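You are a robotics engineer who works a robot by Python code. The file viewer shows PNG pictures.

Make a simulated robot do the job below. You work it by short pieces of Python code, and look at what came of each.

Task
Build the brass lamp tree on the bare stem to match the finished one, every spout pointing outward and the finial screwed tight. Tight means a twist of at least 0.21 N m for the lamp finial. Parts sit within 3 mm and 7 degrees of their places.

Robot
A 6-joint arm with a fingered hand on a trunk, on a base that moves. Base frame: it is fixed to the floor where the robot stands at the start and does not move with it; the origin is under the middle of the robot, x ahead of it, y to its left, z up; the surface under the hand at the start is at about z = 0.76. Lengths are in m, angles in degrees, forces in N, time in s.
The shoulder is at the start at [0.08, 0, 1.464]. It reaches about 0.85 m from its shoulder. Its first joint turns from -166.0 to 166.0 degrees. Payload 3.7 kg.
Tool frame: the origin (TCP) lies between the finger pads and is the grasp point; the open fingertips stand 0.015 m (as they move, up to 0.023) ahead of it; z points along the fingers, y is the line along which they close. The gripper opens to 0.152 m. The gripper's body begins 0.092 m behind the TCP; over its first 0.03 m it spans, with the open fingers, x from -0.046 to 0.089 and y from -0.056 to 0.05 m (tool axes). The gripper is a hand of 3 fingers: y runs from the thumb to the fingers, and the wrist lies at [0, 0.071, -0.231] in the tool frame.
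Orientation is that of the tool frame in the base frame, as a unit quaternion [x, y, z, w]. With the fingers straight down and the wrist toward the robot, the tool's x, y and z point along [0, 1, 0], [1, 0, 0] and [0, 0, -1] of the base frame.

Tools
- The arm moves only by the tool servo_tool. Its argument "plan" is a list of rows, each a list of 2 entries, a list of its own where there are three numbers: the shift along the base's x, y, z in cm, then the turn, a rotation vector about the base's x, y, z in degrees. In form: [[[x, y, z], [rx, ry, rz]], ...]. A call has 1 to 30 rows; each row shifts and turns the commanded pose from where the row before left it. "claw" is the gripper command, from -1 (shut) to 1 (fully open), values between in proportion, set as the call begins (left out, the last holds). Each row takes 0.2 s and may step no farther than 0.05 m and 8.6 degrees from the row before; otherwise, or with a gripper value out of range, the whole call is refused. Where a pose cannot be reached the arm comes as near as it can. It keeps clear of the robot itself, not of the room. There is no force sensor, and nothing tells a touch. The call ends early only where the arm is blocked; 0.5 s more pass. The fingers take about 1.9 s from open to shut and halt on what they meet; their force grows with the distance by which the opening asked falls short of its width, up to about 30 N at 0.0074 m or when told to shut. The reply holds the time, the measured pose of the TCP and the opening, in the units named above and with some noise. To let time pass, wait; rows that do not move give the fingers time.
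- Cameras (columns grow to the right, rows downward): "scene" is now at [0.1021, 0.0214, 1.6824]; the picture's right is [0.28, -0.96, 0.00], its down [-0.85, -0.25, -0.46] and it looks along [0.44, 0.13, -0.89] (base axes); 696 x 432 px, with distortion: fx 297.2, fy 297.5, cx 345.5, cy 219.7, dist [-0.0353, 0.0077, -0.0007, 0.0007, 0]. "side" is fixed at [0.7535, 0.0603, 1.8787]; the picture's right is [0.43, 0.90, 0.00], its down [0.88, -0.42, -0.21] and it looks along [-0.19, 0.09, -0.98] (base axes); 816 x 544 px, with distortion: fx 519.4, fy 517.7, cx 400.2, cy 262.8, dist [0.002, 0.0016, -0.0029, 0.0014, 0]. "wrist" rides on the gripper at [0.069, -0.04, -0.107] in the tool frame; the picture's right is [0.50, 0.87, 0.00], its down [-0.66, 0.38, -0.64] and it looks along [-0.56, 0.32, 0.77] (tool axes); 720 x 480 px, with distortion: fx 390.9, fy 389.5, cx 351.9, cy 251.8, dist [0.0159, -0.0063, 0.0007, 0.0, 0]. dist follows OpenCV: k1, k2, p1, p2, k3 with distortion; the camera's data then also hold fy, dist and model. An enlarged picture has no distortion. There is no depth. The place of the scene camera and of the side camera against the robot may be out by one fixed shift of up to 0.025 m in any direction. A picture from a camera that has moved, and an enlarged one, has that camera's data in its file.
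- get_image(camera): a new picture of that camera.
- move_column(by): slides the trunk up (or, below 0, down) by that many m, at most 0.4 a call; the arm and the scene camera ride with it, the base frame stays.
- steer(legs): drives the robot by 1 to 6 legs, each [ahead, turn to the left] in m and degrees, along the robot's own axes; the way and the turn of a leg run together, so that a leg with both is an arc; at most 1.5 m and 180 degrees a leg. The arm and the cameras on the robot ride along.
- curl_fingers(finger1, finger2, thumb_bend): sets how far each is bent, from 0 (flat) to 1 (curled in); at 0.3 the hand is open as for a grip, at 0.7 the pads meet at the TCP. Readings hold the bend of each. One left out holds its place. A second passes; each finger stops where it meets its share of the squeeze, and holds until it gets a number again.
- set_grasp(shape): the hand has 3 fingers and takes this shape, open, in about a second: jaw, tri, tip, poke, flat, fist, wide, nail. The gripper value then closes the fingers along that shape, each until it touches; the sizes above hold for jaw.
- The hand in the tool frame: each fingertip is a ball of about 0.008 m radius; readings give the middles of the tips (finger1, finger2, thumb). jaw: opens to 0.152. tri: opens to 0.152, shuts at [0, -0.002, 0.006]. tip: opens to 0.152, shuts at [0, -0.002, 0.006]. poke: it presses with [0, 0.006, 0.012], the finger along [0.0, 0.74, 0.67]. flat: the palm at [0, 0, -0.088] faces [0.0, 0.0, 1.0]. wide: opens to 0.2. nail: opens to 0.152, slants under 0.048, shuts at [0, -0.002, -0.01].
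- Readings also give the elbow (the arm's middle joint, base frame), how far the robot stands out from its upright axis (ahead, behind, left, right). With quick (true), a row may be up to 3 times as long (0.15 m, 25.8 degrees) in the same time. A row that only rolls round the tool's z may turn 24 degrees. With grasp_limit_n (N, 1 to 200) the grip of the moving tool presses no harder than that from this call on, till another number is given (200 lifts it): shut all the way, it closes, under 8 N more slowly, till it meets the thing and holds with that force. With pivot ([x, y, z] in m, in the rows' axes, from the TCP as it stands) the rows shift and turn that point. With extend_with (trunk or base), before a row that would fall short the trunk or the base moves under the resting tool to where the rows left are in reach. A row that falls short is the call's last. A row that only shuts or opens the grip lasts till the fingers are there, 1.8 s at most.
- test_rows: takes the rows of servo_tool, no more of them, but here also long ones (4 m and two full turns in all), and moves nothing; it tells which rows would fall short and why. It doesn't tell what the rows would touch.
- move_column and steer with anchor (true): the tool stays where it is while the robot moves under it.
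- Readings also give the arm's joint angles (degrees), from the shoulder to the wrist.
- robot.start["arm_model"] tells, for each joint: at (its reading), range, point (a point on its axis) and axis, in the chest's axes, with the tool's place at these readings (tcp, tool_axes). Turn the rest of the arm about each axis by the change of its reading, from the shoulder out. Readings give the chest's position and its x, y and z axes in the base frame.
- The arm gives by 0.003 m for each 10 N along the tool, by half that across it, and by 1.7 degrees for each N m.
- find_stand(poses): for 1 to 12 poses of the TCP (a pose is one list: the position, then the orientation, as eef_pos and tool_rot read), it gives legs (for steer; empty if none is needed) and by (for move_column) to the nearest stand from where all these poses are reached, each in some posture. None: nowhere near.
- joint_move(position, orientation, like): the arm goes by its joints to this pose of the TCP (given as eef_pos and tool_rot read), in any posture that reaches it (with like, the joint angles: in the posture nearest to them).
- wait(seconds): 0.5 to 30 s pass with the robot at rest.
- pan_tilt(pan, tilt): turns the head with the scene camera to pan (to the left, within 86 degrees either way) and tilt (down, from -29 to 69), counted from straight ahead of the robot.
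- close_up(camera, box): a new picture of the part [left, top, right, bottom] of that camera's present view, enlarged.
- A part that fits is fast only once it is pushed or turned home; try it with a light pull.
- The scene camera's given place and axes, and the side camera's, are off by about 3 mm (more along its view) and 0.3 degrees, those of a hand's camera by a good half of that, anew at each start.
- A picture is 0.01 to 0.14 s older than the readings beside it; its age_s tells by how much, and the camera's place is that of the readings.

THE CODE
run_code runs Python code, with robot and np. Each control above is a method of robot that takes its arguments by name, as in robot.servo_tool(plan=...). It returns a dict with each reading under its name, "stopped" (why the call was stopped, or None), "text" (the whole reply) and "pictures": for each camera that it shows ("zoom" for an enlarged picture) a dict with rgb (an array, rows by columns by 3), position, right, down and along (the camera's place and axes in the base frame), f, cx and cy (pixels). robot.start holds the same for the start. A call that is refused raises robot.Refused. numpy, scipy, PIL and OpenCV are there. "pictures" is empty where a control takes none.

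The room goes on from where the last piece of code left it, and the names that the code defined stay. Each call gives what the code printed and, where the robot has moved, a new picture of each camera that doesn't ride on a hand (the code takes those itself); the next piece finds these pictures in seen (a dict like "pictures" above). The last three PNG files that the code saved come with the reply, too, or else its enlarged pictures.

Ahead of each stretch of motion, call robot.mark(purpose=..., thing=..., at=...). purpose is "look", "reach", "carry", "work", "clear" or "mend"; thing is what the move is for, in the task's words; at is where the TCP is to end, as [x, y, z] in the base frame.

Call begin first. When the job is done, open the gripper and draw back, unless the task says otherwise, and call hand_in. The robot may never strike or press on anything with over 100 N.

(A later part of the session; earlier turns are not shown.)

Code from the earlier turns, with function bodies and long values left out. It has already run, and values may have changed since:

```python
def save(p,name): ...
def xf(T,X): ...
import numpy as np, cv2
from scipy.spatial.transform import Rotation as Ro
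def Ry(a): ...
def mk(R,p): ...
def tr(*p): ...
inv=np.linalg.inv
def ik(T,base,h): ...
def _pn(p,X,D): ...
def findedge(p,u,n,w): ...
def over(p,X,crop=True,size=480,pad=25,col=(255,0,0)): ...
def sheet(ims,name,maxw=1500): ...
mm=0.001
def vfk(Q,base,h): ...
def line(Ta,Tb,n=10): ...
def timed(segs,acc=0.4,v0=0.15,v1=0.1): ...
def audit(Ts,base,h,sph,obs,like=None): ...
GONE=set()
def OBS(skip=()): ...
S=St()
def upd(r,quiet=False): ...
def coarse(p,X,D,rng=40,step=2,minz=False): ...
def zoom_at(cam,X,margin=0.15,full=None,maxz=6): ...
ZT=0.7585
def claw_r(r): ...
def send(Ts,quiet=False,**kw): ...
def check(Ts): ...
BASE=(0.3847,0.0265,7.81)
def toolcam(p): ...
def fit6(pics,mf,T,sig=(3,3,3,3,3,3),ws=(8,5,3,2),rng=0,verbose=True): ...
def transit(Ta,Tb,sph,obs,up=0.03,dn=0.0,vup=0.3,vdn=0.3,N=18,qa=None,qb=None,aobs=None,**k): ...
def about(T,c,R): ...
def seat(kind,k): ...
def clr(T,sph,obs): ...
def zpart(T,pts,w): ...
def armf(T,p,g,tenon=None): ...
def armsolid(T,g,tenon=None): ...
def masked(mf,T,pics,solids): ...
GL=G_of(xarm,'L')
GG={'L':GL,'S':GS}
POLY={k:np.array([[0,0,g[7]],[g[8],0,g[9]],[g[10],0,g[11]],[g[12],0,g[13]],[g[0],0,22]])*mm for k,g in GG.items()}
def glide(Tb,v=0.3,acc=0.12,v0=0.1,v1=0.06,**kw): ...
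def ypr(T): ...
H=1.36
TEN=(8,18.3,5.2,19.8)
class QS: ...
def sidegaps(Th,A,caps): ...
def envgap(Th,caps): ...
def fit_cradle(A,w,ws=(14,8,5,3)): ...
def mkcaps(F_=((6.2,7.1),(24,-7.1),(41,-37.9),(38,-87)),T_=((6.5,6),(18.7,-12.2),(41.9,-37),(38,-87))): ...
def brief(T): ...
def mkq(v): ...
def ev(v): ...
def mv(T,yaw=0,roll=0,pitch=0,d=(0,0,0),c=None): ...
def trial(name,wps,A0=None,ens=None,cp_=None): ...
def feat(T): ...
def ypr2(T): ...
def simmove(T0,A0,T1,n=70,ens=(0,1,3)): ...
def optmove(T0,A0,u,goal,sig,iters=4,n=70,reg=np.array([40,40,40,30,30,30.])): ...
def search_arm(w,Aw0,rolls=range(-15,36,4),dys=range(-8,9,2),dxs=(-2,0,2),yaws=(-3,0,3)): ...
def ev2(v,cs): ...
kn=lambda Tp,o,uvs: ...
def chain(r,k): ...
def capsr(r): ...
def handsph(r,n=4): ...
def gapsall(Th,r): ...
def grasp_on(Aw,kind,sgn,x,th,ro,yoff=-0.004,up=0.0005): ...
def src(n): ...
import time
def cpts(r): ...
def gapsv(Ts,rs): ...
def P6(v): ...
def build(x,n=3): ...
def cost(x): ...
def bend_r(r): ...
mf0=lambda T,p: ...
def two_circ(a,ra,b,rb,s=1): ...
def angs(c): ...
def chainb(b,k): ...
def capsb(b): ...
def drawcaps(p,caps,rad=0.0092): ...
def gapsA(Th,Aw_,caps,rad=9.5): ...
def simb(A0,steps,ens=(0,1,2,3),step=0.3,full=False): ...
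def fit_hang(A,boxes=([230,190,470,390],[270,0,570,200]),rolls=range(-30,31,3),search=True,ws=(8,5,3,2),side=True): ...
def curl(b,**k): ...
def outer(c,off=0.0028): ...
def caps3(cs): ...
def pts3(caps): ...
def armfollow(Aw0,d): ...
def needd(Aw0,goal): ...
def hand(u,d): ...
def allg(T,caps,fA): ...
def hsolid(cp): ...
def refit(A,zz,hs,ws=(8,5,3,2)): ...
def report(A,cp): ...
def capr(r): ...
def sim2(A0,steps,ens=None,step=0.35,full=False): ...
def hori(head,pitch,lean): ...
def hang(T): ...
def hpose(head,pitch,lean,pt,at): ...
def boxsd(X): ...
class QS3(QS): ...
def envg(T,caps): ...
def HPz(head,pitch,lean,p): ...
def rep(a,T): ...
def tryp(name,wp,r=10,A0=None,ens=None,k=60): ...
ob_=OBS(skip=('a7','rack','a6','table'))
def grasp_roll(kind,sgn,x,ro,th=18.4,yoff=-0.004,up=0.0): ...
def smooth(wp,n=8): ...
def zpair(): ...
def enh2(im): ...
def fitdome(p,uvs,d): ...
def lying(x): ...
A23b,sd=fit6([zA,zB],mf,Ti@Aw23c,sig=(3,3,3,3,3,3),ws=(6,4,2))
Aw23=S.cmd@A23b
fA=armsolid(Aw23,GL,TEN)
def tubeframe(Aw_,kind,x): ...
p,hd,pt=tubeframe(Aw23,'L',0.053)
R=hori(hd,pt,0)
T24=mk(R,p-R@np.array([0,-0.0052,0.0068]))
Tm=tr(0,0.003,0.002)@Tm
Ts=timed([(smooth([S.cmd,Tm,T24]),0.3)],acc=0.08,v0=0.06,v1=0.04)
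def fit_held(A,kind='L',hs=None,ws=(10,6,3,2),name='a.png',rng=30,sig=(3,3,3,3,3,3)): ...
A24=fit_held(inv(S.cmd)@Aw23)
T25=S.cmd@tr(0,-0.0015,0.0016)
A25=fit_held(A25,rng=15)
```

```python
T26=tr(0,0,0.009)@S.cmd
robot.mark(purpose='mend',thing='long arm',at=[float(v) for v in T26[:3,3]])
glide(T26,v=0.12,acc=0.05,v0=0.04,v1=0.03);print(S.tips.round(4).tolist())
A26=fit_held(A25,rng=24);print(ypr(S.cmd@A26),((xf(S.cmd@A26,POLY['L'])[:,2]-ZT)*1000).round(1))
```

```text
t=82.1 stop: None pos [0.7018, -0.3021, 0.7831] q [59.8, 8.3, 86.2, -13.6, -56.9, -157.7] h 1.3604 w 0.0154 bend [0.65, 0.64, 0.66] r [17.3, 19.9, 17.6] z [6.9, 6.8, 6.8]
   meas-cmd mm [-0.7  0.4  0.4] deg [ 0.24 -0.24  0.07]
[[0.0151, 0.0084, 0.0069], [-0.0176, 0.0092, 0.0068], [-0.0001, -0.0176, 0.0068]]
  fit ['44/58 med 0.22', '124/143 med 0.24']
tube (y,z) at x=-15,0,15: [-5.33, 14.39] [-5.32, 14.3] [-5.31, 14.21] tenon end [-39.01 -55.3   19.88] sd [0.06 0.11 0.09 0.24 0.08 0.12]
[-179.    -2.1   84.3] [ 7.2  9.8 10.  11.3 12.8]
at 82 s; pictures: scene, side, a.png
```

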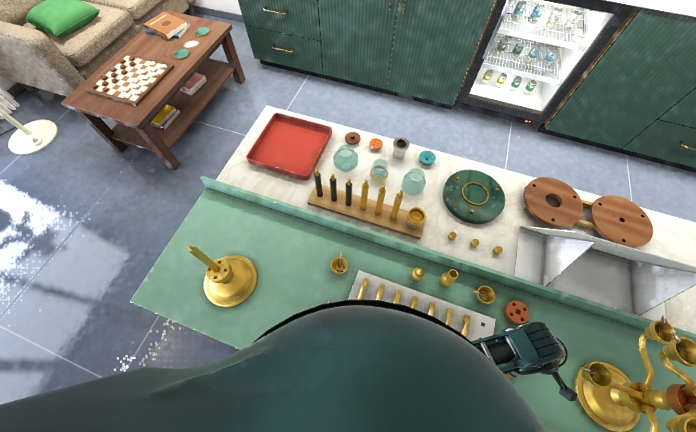

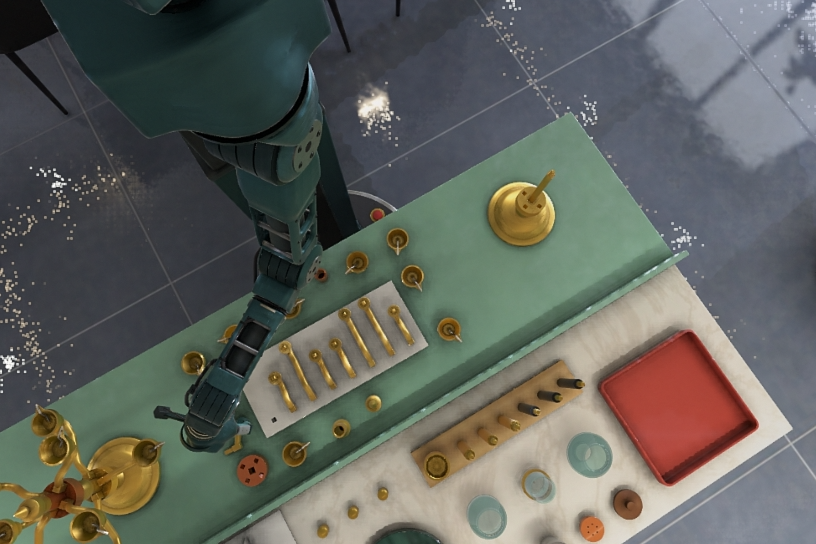

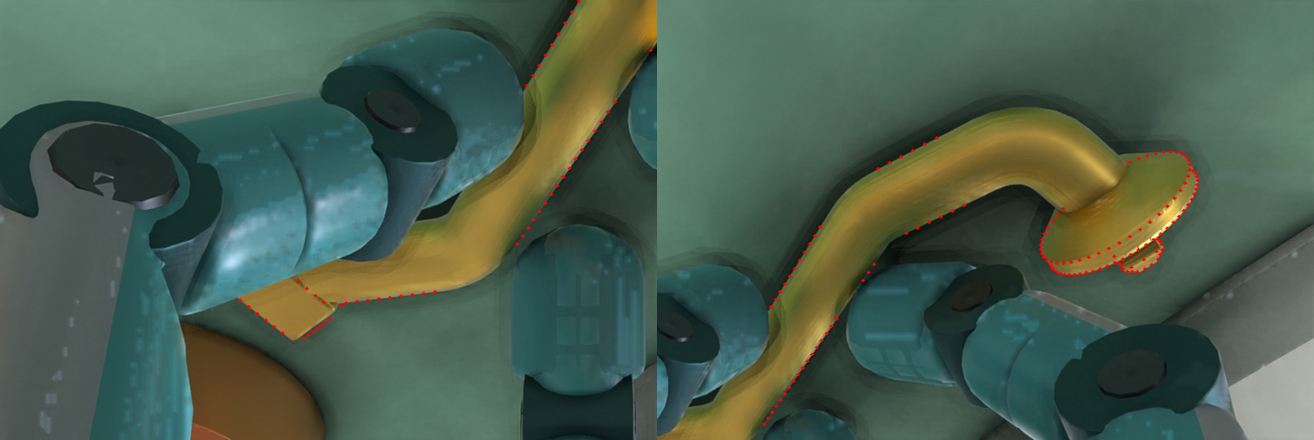

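```python
T27=S.cmd@tr(0,-0.0006,0.0060)
robot.mark(purpose='mend',thing='long arm',at=[float(v) for v in T27[:3,3]])
glide(T27,v=0.1,acc=0.05,v0=0.04,v1=0.03,claw=claw_r(0.0215),grasp_limit_n=10);print(S.tips.round(4).tolist())
A27=fit_held(inv(S.cmd)@T26@A26,rng=0)
```

```text
t=83.0 stop: None pos [0.7023, -0.3035, 0.7759] q [59.8, 8.5, 84.5, -13.8, -55.5, -157.4] h 1.3604 w 0.0278 bend [0.63, 0.63, 0.63] r [21.9, 21.6, 21.3] z [5.9, 6.7, 5.8]
   meas-cmd mm [-0.4 -0.5 -0.8] deg [ 0.36 -0.22  0.07]
[[0.0188, 0.0113, 0.0059], [-0.0189, 0.0105, 0.0067], [0.0004, -0.0213, 0.0058]]
  fit ['79/92 med 0.22', '127/136 med 0.27']
tube (y,z) at x=-15,0,15: [-4.09, 9.82] [-4.04, 9.74] [-4.0, 9.67] tenon end [-38.76 -54.14  15.12] sd [0.06 0.1  0.07 0.23 0.06 0.11]
at 83 s; pictures: scene, side, a.png
```

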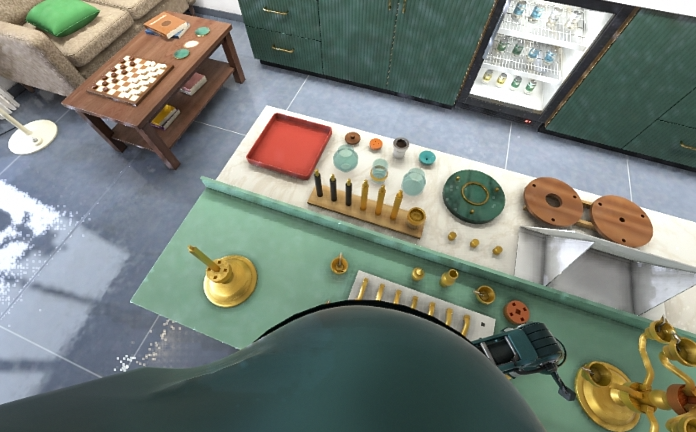

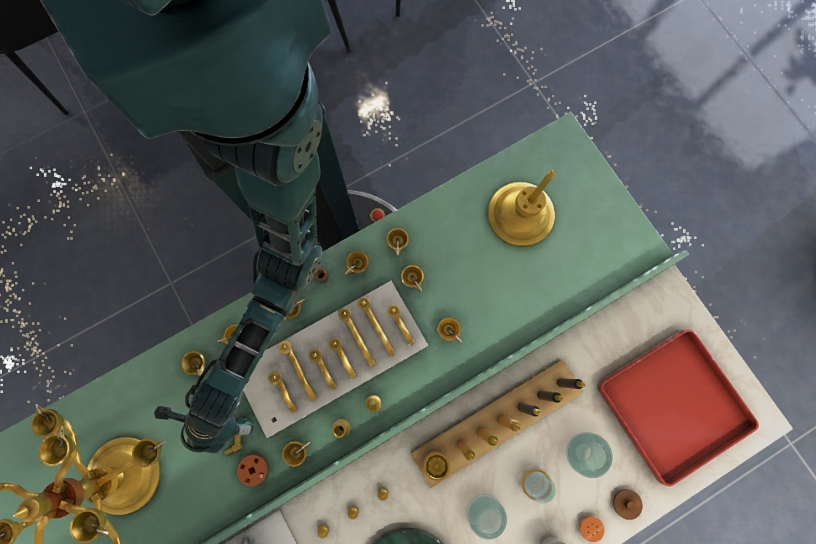

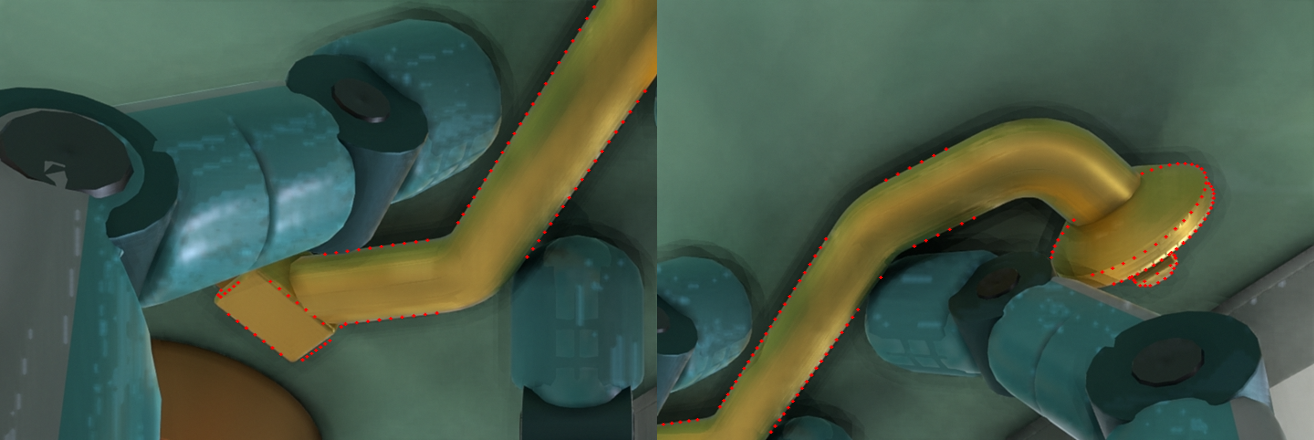

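```python
A27=fit_held(A27,rng=0,name=None);print(S.w.get('age_s'),[p.get('age_s') for p in S.zz])
for r in S.log[-6:]: print(r['clock'],r['eef_pos'],np.round(vfk(np.array([r['joint angles'][i] for i in(0,1,3,4,5,6)]),BASE,r['chest position'][2])[0][0],4),r['chest position'])
```

```text
fit ['75/92 med 0.20', '124/136 med 0.26']
tube (y,z) at x=-15,0,15: [-4.09, 9.8] [-4.04, 9.75] [-3.98, 9.69] tenon end [-38.73 -54.15  15.15] sd [0.06 0.1  0.07 0.23 0.07 0.11]
0.112 [0.112, 0.112]
77.3 [0.727, -0.2991, 0.7791] [ 0.7276 -0.2982  0.778 ] [0.3835, 0.0266, 1.3611]
79.8 [0.7017, -0.3008, 0.776] [ 0.7034 -0.3002  0.7763] [0.3836, 0.0267, 1.3611]
80.4 [0.7021, -0.3013, 0.7757] [ 0.7038 -0.3006  0.7741] [0.3835, 0.0259, 1.3601]
81.2 [0.7022, -0.3023, 0.7767] [ 0.7037 -0.3015  0.7751] [0.3831, 0.0259, 1.36]
82.1 [0.7018, -0.3021, 0.7831] [ 0.703  -0.3014  0.7826] [0.3822, 0.0249, 1.3604]
83.0 [0.7023, -0.3035, 0.7759] [ 0.7032 -0.3017  0.7759] [0.3824, 0.0246, 1.3604]
at 83 s; pictures: 420_zoom.png, 421_zoom.png
```

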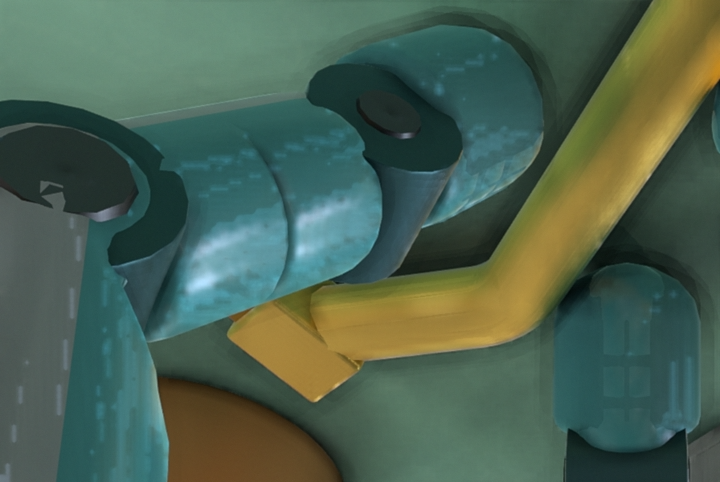

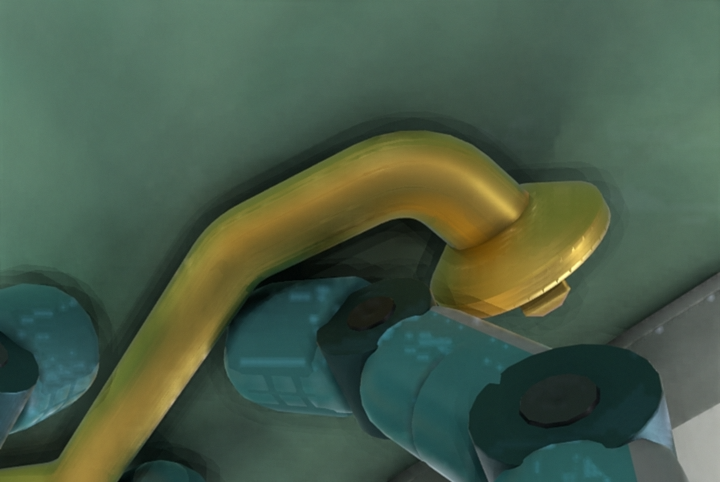

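```python
upd(robot.wait(seconds=0.5));print(S.tips.round(4).tolist())
A27=fit_held(A27,rng=0)
```

```text
t=83.5 stop: None pos [0.7023, -0.3033, 0.776] q [59.8, 8.5, 84.6, -13.8, -55.5, -157.4] h 1.3604 w 0.0278 bend [0.63, 0.63, 0.63] r [21.9, 21.6, 21.3] z [5.9, 6.7, 5.8]
[[0.0188, 0.0113, 0.0059], [-0.0189, 0.0105, 0.0067], [0.0004, -0.0213, 0.0058]]
  fit ['78/95 med 0.26', '126/138 med 0.25']
tube (y,z) at x=-15,0,15: [-4.95, 8.82] [-4.89, 8.76] [-4.83, 8.71] tenon end [-38.78 -55.03  14.1 ] sd [0.06 0.1  0.07 0.23 0.07 0.11]
at 84 s; pictures: scene, side, a.png
```

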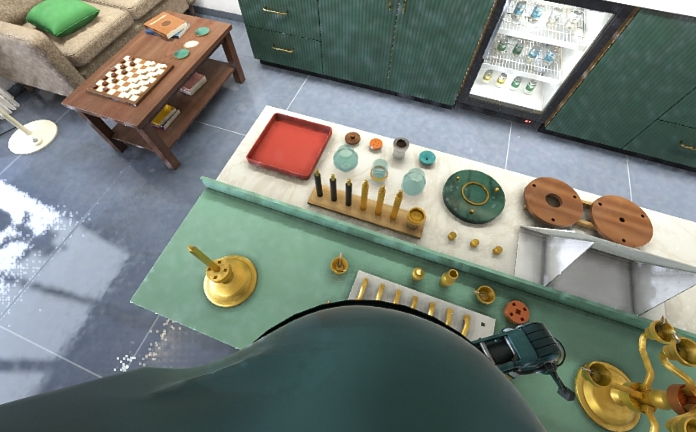

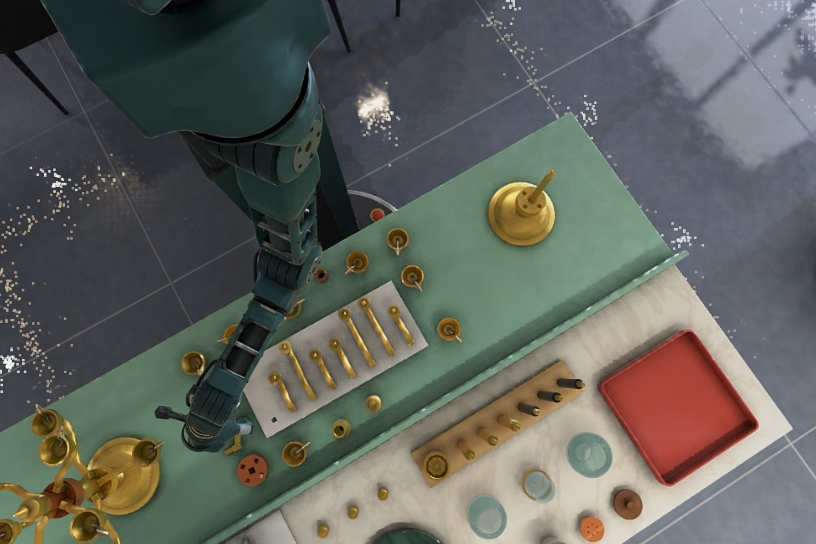

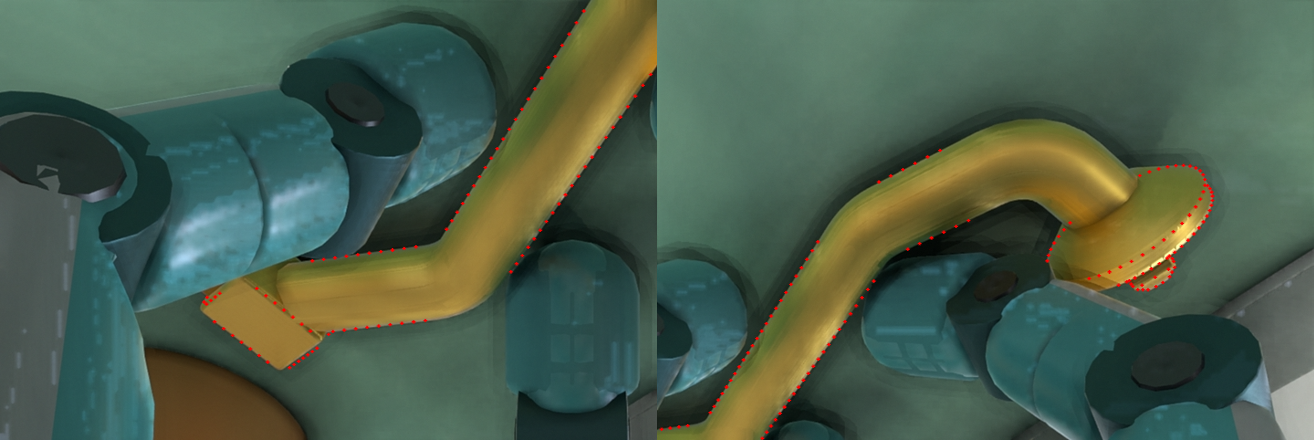

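```python
def glide(Tb,v=0.3,acc=0.12,v0=0.1,v1=0.06,hold=1,**kw): return send(timed([(line(S.cmd,Tb),v)],acc=acc,v0=v0,v1=v1)+[Tb]*hold,**kw)
robot.mark(purpose='mend',thing='long arm',at=[float(v) for v in S.cmd[:3,3]])
send([S.cmd]*4,claw=claw_r(0.0135),grasp_limit_n=10);print(S.tips.round(4).tolist())
A28=fit_held(A27,rng=0);print(ypr(S.cmd@A28));print(S.r['text'])
```

```text
t=84.8 stop: None pos [0.7013, -0.3029, 0.7776] q [59.8, 8.5, 84.7, -13.8, -55.6, -157.3] h 1.3605 w 0.0175 bend [0.71, 0.71, 0.65] r [9.7, 8.1, 18.4] z [1.8, 1.4, 5.2]
   meas-cmd mm [-1.4  0.1  0.9] deg [ 0.36 -0.22  0.07]
[[0.0083, 0.0051, 0.0018], [-0.0071, 0.0039, 0.0014], [0.0, -0.0184, 0.0052]]
  fit ['31/51 med 0.72', '75/113 med 0.82']
tube (y,z) at x=-15,0,15: [-5.96, 9.69] [-6.13, 8.27] [-6.31, 6.85] tenon end [-39.94 -55.9   10.57] sd [0.08 0.14 0.15 0.28 0.12 0.15]
[-178.4   -4.4   93.2]
clock: 84.8
eef_pos: [0.7013, -0.3029, 0.7776]
tool_rot: [-0.169, 0.986, 0.003, 0.004]
width: 0.0175
shape: jaw
bend: [0.71, 0.71, 0.65]
fingertips: [[0.0083, 0.0051, 0.0018], [-0.0071, 0.0039, 0.0014], [0.0, -0.0184, 0.0052]]
joint angles: [59.8, 8.5, 0.0, 84.7, -13.8, -55.6, -157.3]
elbow: [0.5134, -0.033, 1.0307]
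joints allow a turn about the tool's z of: [340.0, -10.0]
trunk travel left (down, up): [-0.721, 0.119]
robot x, y, heading: [0.3798, 0.0275, 7.9]
stands out: [0.324, 0.268, 0.304, 0.445]
chest position: [0.3821, 0.0251, 1.3605]
chest axes: [[0.9907, 0.136, 0.0002], [-0.136, 0.9907, -0.0003], [-0.0002, 0.0002, 1.0]]
head pan, tilt: [16.4, 62.6]
at 85 s; pictures: scene, side, a.png
```

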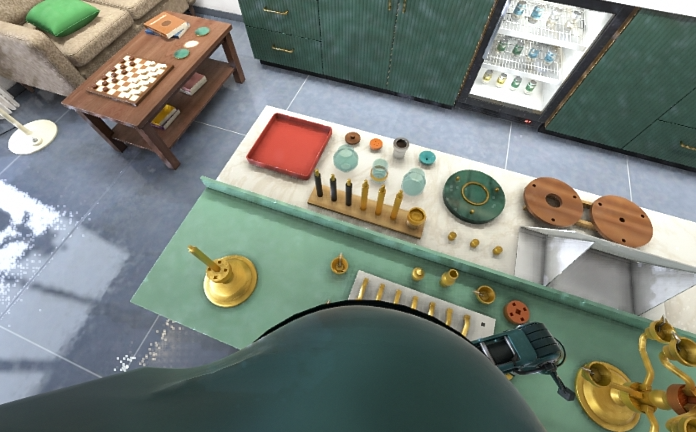

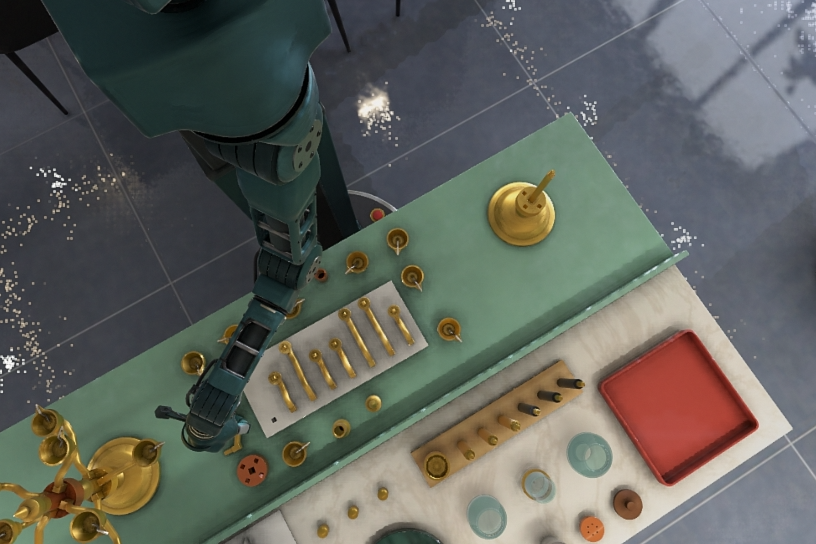

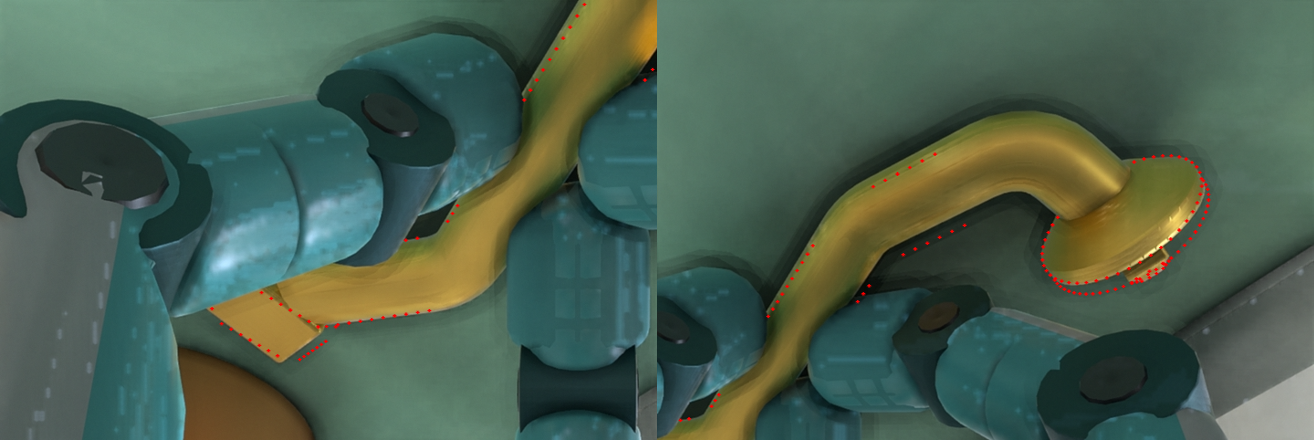

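```python
robot.mark(purpose='mend',thing='long arm',at=[float(v) for v in S.cmd[:3,3]])
send([S.cmd]*3,claw=claw_r(0.0225),grasp_limit_n=10);print(S.tips.round(4).tolist())
A28=fit_held(A27,rng=12);print(ypr(S.cmd@A28))
```

```text
t=86.0 stop: None pos [0.7015, -0.3034, 0.7771] q [59.8, 8.5, 84.6, -13.8, -55.5, -157.4] h 1.3604 w 0.0309 bend [0.62, 0.63, 0.62] r [23.7, 23.5, 23.5] z [6.2, 4.9, 6.5]
   meas-cmd mm [-1.2 -0.4  0.4] deg [ 0.36 -0.22  0.07]
[[0.02, 0.0128, 0.0062], [-0.0205, 0.0115, 0.0049], [-0.0006, -0.0235, 0.0065]]
  fit ['89/99 med 0.34', '124/136 med 0.28']
tube (y,z) at x=-15,0,15: [-6.29, 8.9] [-6.25, 8.9] [-6.21, 8.91] tenon end [-38.84 -56.31  14.28] sd [0.05 0.1  0.06 0.24 0.06 0.1 ]
[-179.1   -1.7   84.1]
at 86 s; pictures: scene, side, a.png
```

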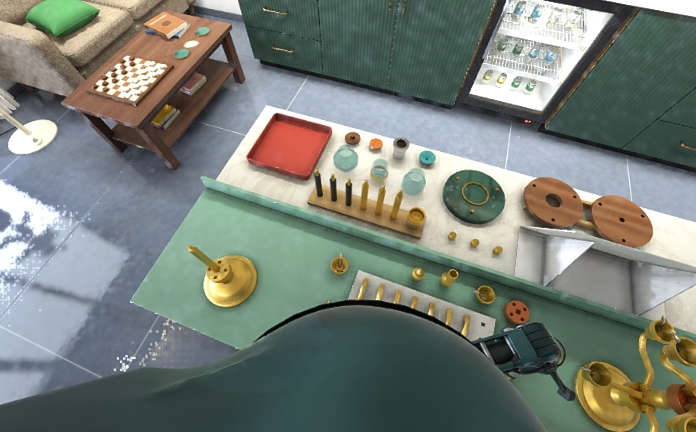

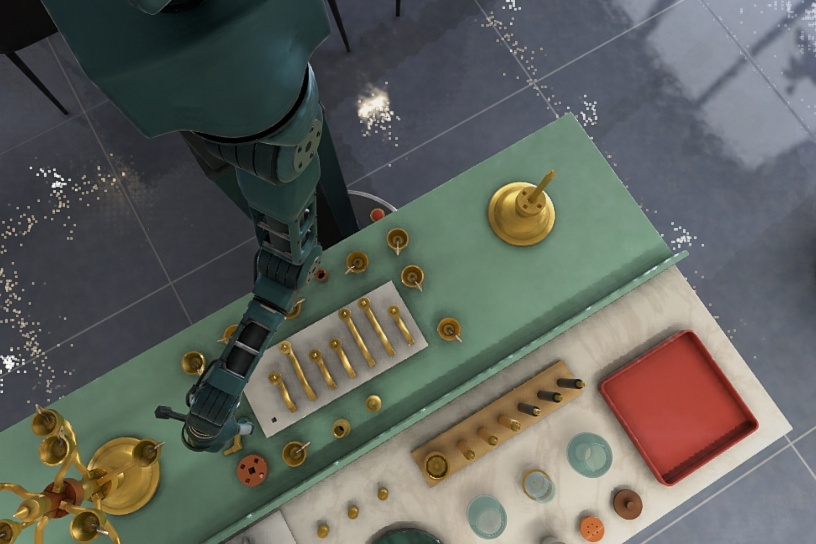

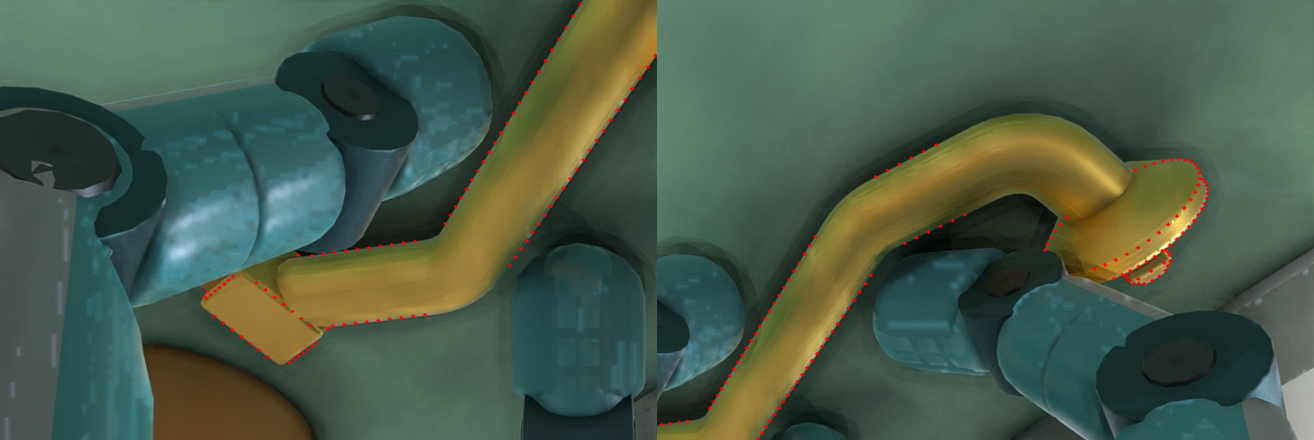

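```python
upd(robot.curl_fingers(finger1=bend_r(17),finger2=bend_r(17),thumb_bend=bend_r(23.5)));print(S.tips.round(4).tolist())
upd(robot.curl_fingers(thumb_bend=0.69));print(S.tips.round(4).tolist())
A29=fit_held(A28,rng=12);print(ypr(S.cmd@A29))
```

```text
t=86.9 stop: None pos [0.7015, -0.3033, 0.7771] q [59.8, 8.5, 84.6, -13.8, -55.5, -157.4] h 1.3604 w 0.0226 bend [0.65, 0.65, 0.61] r [16.9, 18.2, 25.5] z [6.2, 6.1, 6.1]
[[0.0143, 0.009, 0.0062], [-0.0162, 0.0084, 0.0061], [0.0004, -0.0255, 0.0061]]
t=88.2 stop: None pos [0.7032, -0.3035, 0.7784] q [59.8, 8.5, 84.8, -13.9, -55.6, -157.3] h 1.3605 w 0.0145 bend [0.65, 0.65, 0.69] r [17.6, 18.2, 15.4] z [6.2, 6.1, 9.0]
[[0.0155, 0.0084, 0.0062], [-0.0162, 0.0084, 0.0061], [0.0003, -0.0154, 0.009]]
  fit ['40/51 med 0.19', '117/125 med 0.26']
tube (y,z) at x=-15,0,15: [-3.86, 10.61] [-4.08, 10.51] [-4.31, 10.42] tenon end [-39.72 -53.43  16.33] sd [0.05 0.11 0.09 0.23 0.08 0.11]
[-178.1   -2.2   84. ]
at 88 s; pictures: scene, side, a.png
```

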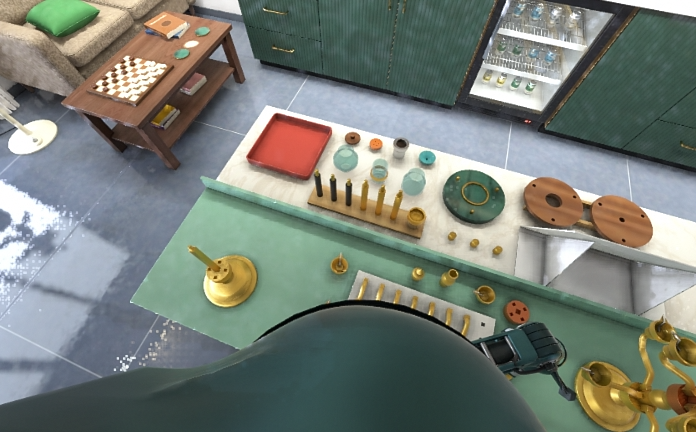

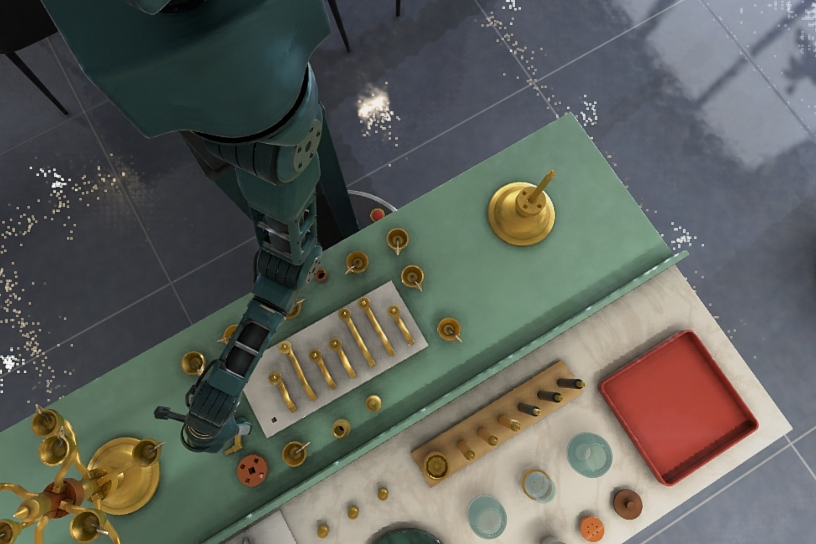

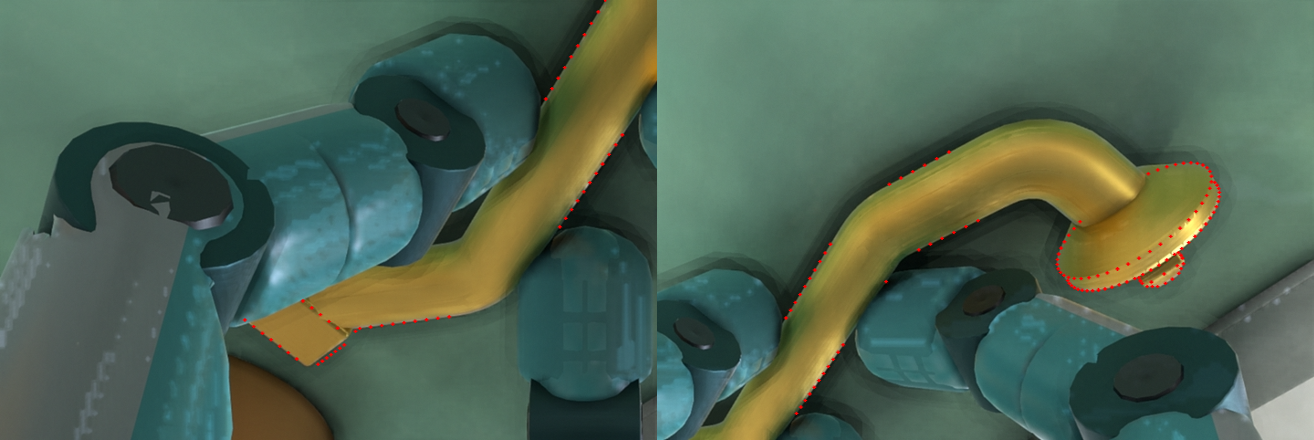

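```python
T30=tr(0,0,0.007)@S.cmd
robot.mark(purpose='mend',thing='long arm',at=[float(v) for v in T30[:3,3]])
glide(T30,v=0.12,acc=0.05,v0=0.04,v1=0.03);print(S.tips.round(4).tolist())
A30=fit_held(A29,rng=24);print(ypr(S.cmd@A30),((xf(S.cmd@A30,POLY['L'])[:,2]-ZT)*1000).round(1))
```

```text
t=89.2 stop: None pos [0.7019, -0.3029, 0.7833] q [59.8, 8.5, 86.0, -13.5, -56.9, -157.8] h 1.3604 w 0.0135 bend [0.64, 0.64, 0.69] r [17.8, 17.9, 14.3] z [7.1, 7.1, 8.1]
   meas-cmd mm [-0.8  0.1 -0.4] deg [ 0.36 -0.22  0.07]
[[0.0154, 0.009, 0.0071], [-0.0157, 0.0087, 0.0071], [-0.0003, -0.0143, 0.0081]]
  fit ['25/54 med 0.38', '107/127 med 0.59']
tube (y,z) at x=-15,0,15: [-5.34, 10.3] [-5.48, 9.84] [-5.62, 9.39] tenon end [-38.16 -55.37  11.42] sd [0.09 0.13 0.17 0.25 0.14 0.14]
[-178.5   -1.6   90. ] [13.9 14.7 16.2 16.9 17.1]
at 89 s; pictures: scene, side, a.png
```

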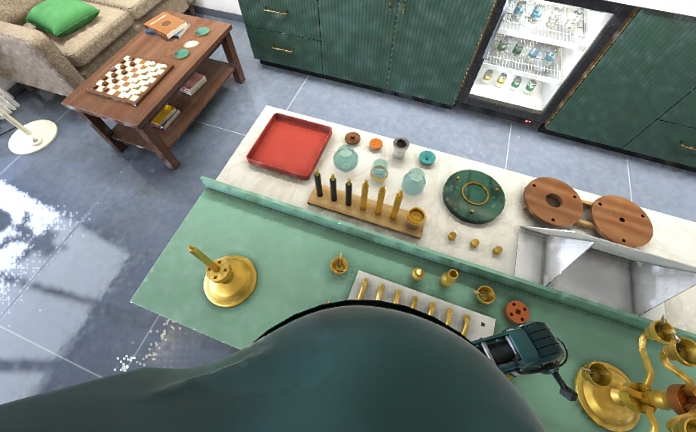

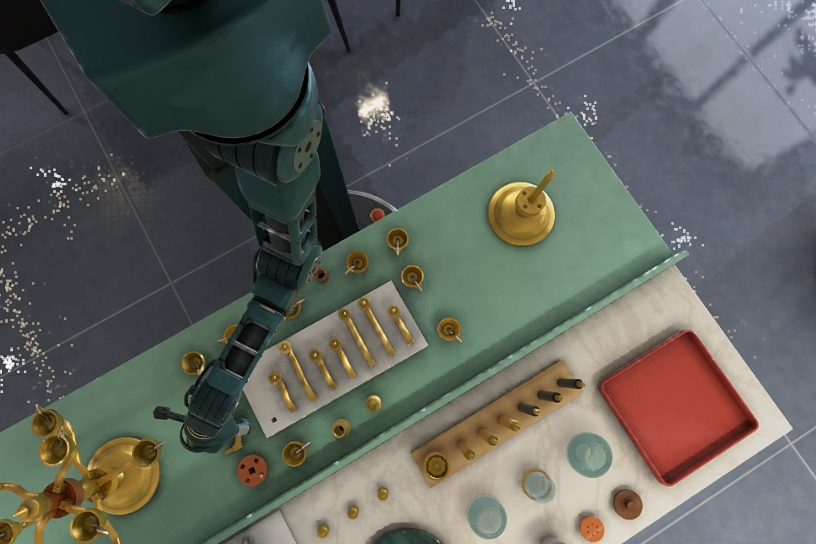

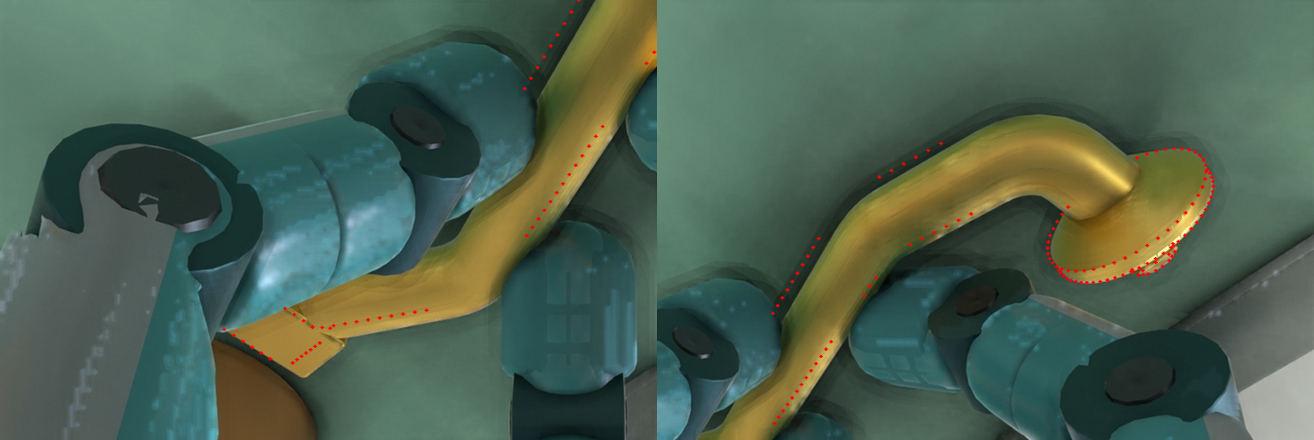

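```python
def edgescore(p,X,D,tol=1.2):
    u,n=_pn(p,X,D);d,wt=findedge(p,u,n,3);return float((wt*(np.abs(d)<tol)).sum())
def multifit(A,zz,kind='L',rolls=(-10,0,10),pitches=(-6,-3,0,3,6),dz=(0,),name='a.png',ws=(14,8,4,2)):
    g=GG[kind];hs=hsolid(capr(np.clip(S.rt*1000,6.5,84)));m0=lambda T,p:armf(T,p,g,TEN);best_=[]
    Pt=xf(A,POLY[kind][1:3]);ax=(Pt[1]-Pt[0])/np.linalg.norm(Pt[1]-Pt[0]);c=Pt[0]+ax*(-Pt[0,0]/ax[0])
    mf=masked(m0,A,zz,[armsolid(A,g,TEN),hs])
    for ro in rolls:
        for pt in pitches:
            for z in dz:
                B=tr(0,0,z*mm)@about(A,c,Ry(pt)@Ro.from_rotvec(ax*ro,degrees=True).as_matrix())
                B,sd=fit6(zz,mf,B,sig=(3,3,3,3,3,3),ws=ws,verbose=False);best_.append((sum(edgescore(p,*mf(B,p)) for p in zz),B))
    best_.sort(key=lambda a:-a[0]);print([round(b[0]) for b in best_[:6]]);A=best_[0][1]
    mf=masked(m0,A,zz,[armsolid(A,g,TEN),hs]);A,sd=fit6(zz,mf,A,sig=(2,2,2,2,2,2),ws=(4,2))
    S.ims=[over(p,mf(A,p)[0],crop=False,size=440) for p in zz]
    if name: sheet(S.ims,name)
    tubeinfo(A,kind);return A
def tubeinfo(A,kind='L'):
    Pt=xf(A,POLY[kind][1:3])*1000;at=lambda x:(Pt[0]+(Pt[1]-Pt[0])*(x-Pt[0,0])/(Pt[1,0]-Pt[0,0]))[1:].round(2).tolist()
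    print('tube (y,z) at x=-15,0,15:',at(-15),at(0),at(15),'hump x %.1f'%Pt[0,0],'tenon end',(xf(A,[0,0,-0.0198])[0]*1000).round(2))
t0=time.time();A30=multifit(A29,S.zz);print(time.time()-t0)
print(ypr(S.cmd@A30),((xf(S.cmd@A30,np.r_[POLY['L'],[[0.115,0,0.032],[0,0,-0.0183]]])[:,2]-ZT)*1000).round(1))
```

```text
[142, 142, 142, 141, 141, 140]
  fit ['41/52 med 0.21', '118/122 med 0.33']
tube (y,z) at x=-15,0,15: [-2.22, 11.17] [-2.74, 10.88] [-3.25, 10.6] hump x -25.2 tenon end [-40.48 -51.63  11.73]
88.67298746109009
[-177.1   -0.9   90.2] [13.5 13.9 14.8 15.2 15.3 15.2 13.6]
at 89 s; pictures: a.png
```

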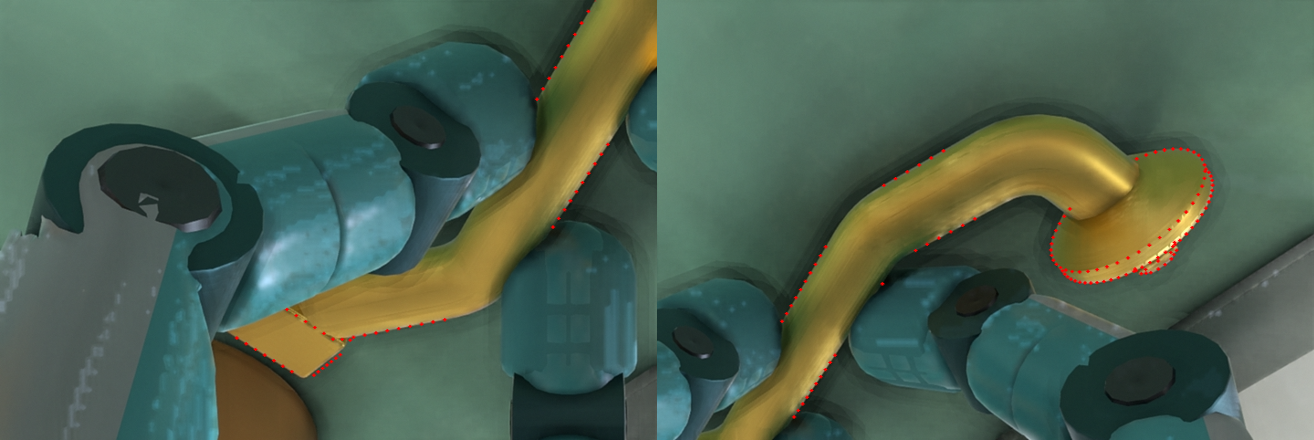

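```python
upd(robot.wait(seconds=3));print(S.tips.round(4).tolist())
A31=fit_held(A30,rng=0,ws=(8,5,3,2));tubeinfo(A31)
print(ypr(S.cmd@A31),((xf(S.cmd@A31,np.r_[POLY['L'],[[0.115,0,0.032],[0,0,-0.0183]]])[:,2]-ZT)*1000).round(1))
```

```text
t=92.2 stop: None pos [0.7019, -0.3029, 0.7832] q [59.8, 8.5, 86.0, -13.6, -56.9, -157.8] h 1.3604 w 0.0135 bend [0.64, 0.64, 0.69] r [17.8, 17.9, 14.3] z [7.1, 7.1, 8.1]
[[0.0154, 0.009, 0.0071], [-0.0157, 0.0087, 0.0071], [-0.0003, -0.0143, 0.0081]]
  fit ['40/52 med 0.26', '118/122 med 0.40']
tube (y,z) at x=-15,0,15: [-2.21, 11.18] [-2.73, 10.9] [-3.25, 10.62] tenon end [-40.5  -51.62  11.78] sd [0.07 0.11 0.11 0.22 0.09 0.11]
tube (y,z) at x=-15,0,15: [-2.21, 11.18] [-2.73, 10.9] [-3.25, 10.62] hump x -25.2 tenon end [-40.5  -51.62  11.78]
[-177.1   -0.9   90.1] [13.5 13.9 14.8 15.1 15.2 15.2 13.5]
at 92 s; pictures: scene, side, a.png
```

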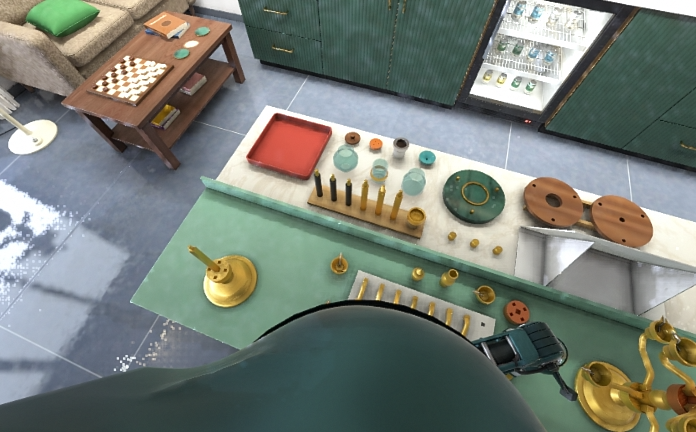

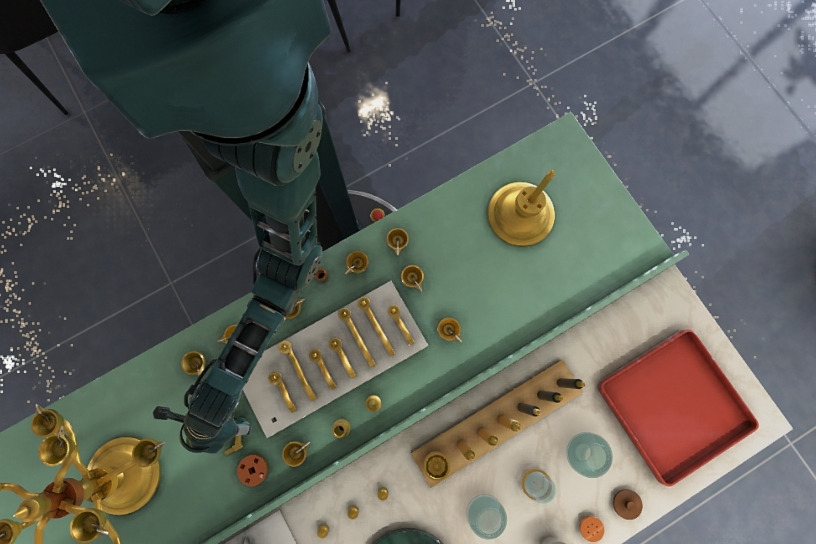

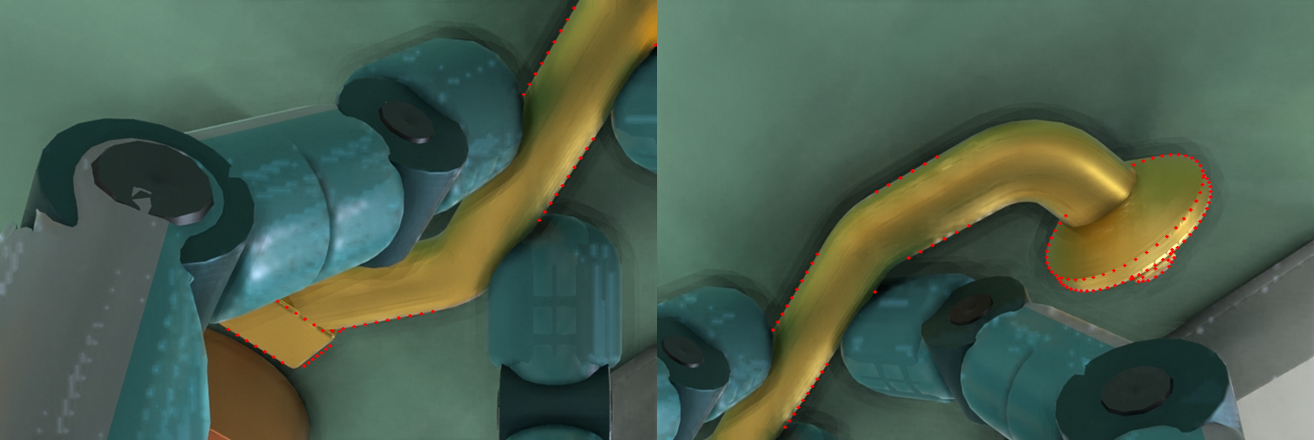

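```python
def armsph(A,kind):
    Pp=POLY[kind];L_=Pp[-1,0];X=[Pp[i]+t*(Pp[i+1]-Pp[i]) for i in range(4) for t in (0,0.33,0.66)]
    X=np.r_[np.c_[X,np.full(len(X),0.007)],[[L_,0,0.032,0.014],[0,0,-0.006,0.006],[0,0,-0.015,0.006]]]
    return np.c_[xf(A,X[:,:3]),X[:,3]]
GONE.add('a7')
Ah=A31.copy();Thov=tr(0,0,0.030)@seat('L',2)@inv(Ah)
sph=np.r_[handsph(0.018),armsph(Ah,'L')]
print(hang(Thov),Thov[:3,3],[s.round(0) for s in ik(Thov,BASE,H)[0]],clr(Thov,sph,OBS()),clr(tr(0,0,-0.03)@Thov,handsph(0.018),OBS()))
Tup=tr(0,0,0.03)@S.cmd
Ts=transit(Tup,Thov,sph,OBS(),up=0.03,dn=0.02,N=20,qb=np.array([-51,-17,98,44,-44,-83.]),clear=0.04)
print([ (T[:3,3]*1000).round(0).tolist() for T in Ts[::3]]);print([hang(T).round(0).tolist() for T in Ts[::3]])
```

```text
[-160.412    16.4418   90.1689] [0.5028 0.4151 0.9088] [array([-50., -19., 106.,  41., -49., -76.]), array([ -50.,  -19.,  106., -139.,   49.,  104.])] (np.float64(7.5), 'stem') (np.float64(27.4), 'dome')
rows 24 margin 6 q4min 93 q2min -19 maxdq 10 tilt 90 zmax 0.972 {'stem': '7@23', 'hubB': '9@24', 'stud': '9@23', 'refsp94': '23@1', 'refcup94': '24@0'}
[[703.0, -303.0, 814.0], [703.0, -300.0, 859.0], [701.0, -197.0, 904.0], [688.0, -61.0, 915.0], [660.0, 72.0, 927.0], [611.0, 197.0, 948.0], [545.0, 315.0, 970.0], [501.0, 407.0, 950.0], [503.0, 415.0, 909.0]]
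[[-161.0, 0.0, -0.0], [-161.0, 0.0, -0.0], [-157.0, 5.0, 7.0], [-150.0, 11.0, 19.0], [-142.0, 19.0, 32.0], [-136.0, 26.0, 48.0], [-140.0, 28.0, 70.0], [-155.0, 19.0, 89.0], [-160.0, 16.0, 90.0]]
at 92 s; pictures: none, as the robot has not moved
```

```python
robot.mark(purpose='carry',thing='long arm',at=[float(v) for v in (seat('L',2)@inv(Ah))[:3,3]])
glide(Tup,v=0.3,acc=0.1,v0=0.08,v1=0.08,hold=0)
A32=fit_held(A31,rng=0,ws=(8,5,3,2));d_=np.abs(xf(A32,POLY['L'])-xf(A31,POLY['L'])).max()*1000;print('shift',d_,S.tips.round(4).tolist())
if d_<0.6:
    print(check(Ts))
    send(Ts+[Ts[-1]]);print(S.tips.round(4).tolist())
    A33=fit_held(A32,rng=0,ws=(12,8,5,3,2));save(S.w,'b.png')
    sheet([zoom_at(c,xf(seat('L',2),np.array([[-0.05,-0.03,0],[0.13,0.03,0.07],[-0.05,0.03,0],[0.13,-0.03,0.07]])))['rgb'] for c in('side','scene')],'c.png',1600)
```

```text
t=93.4 stop: None pos [0.702, -0.3027, 0.8135] q [59.9, 8.2, 93.0, -12.6, -63.4, -159.6] h 1.3604 w 0.0135 bend [0.64, 0.64, 0.69] r [17.8, 17.9, 14.3] z [7.1, 7.1, 8.1]
   meas-cmd mm [-0.7  0.3 -0.2] deg [ 0.36 -0.22  0.07]
  fit ['49/52 med 0.22', '115/121 med 0.52']
tube (y,z) at x=-15,0,15: [-2.22, 11.23] [-2.66, 11.09] [-3.1, 10.95] tenon end [-40.17 -51.76  11.75] sd [0.07 0.11 0.11 0.23 0.09 0.12]
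shift 0.6457858306249623 [[0.0154, 0.009, 0.0071], [-0.0157, 0.0087, 0.0071], [-0.0003, -0.0143, 0.0081]]
at 93 s; pictures: scene, side, a.png
```

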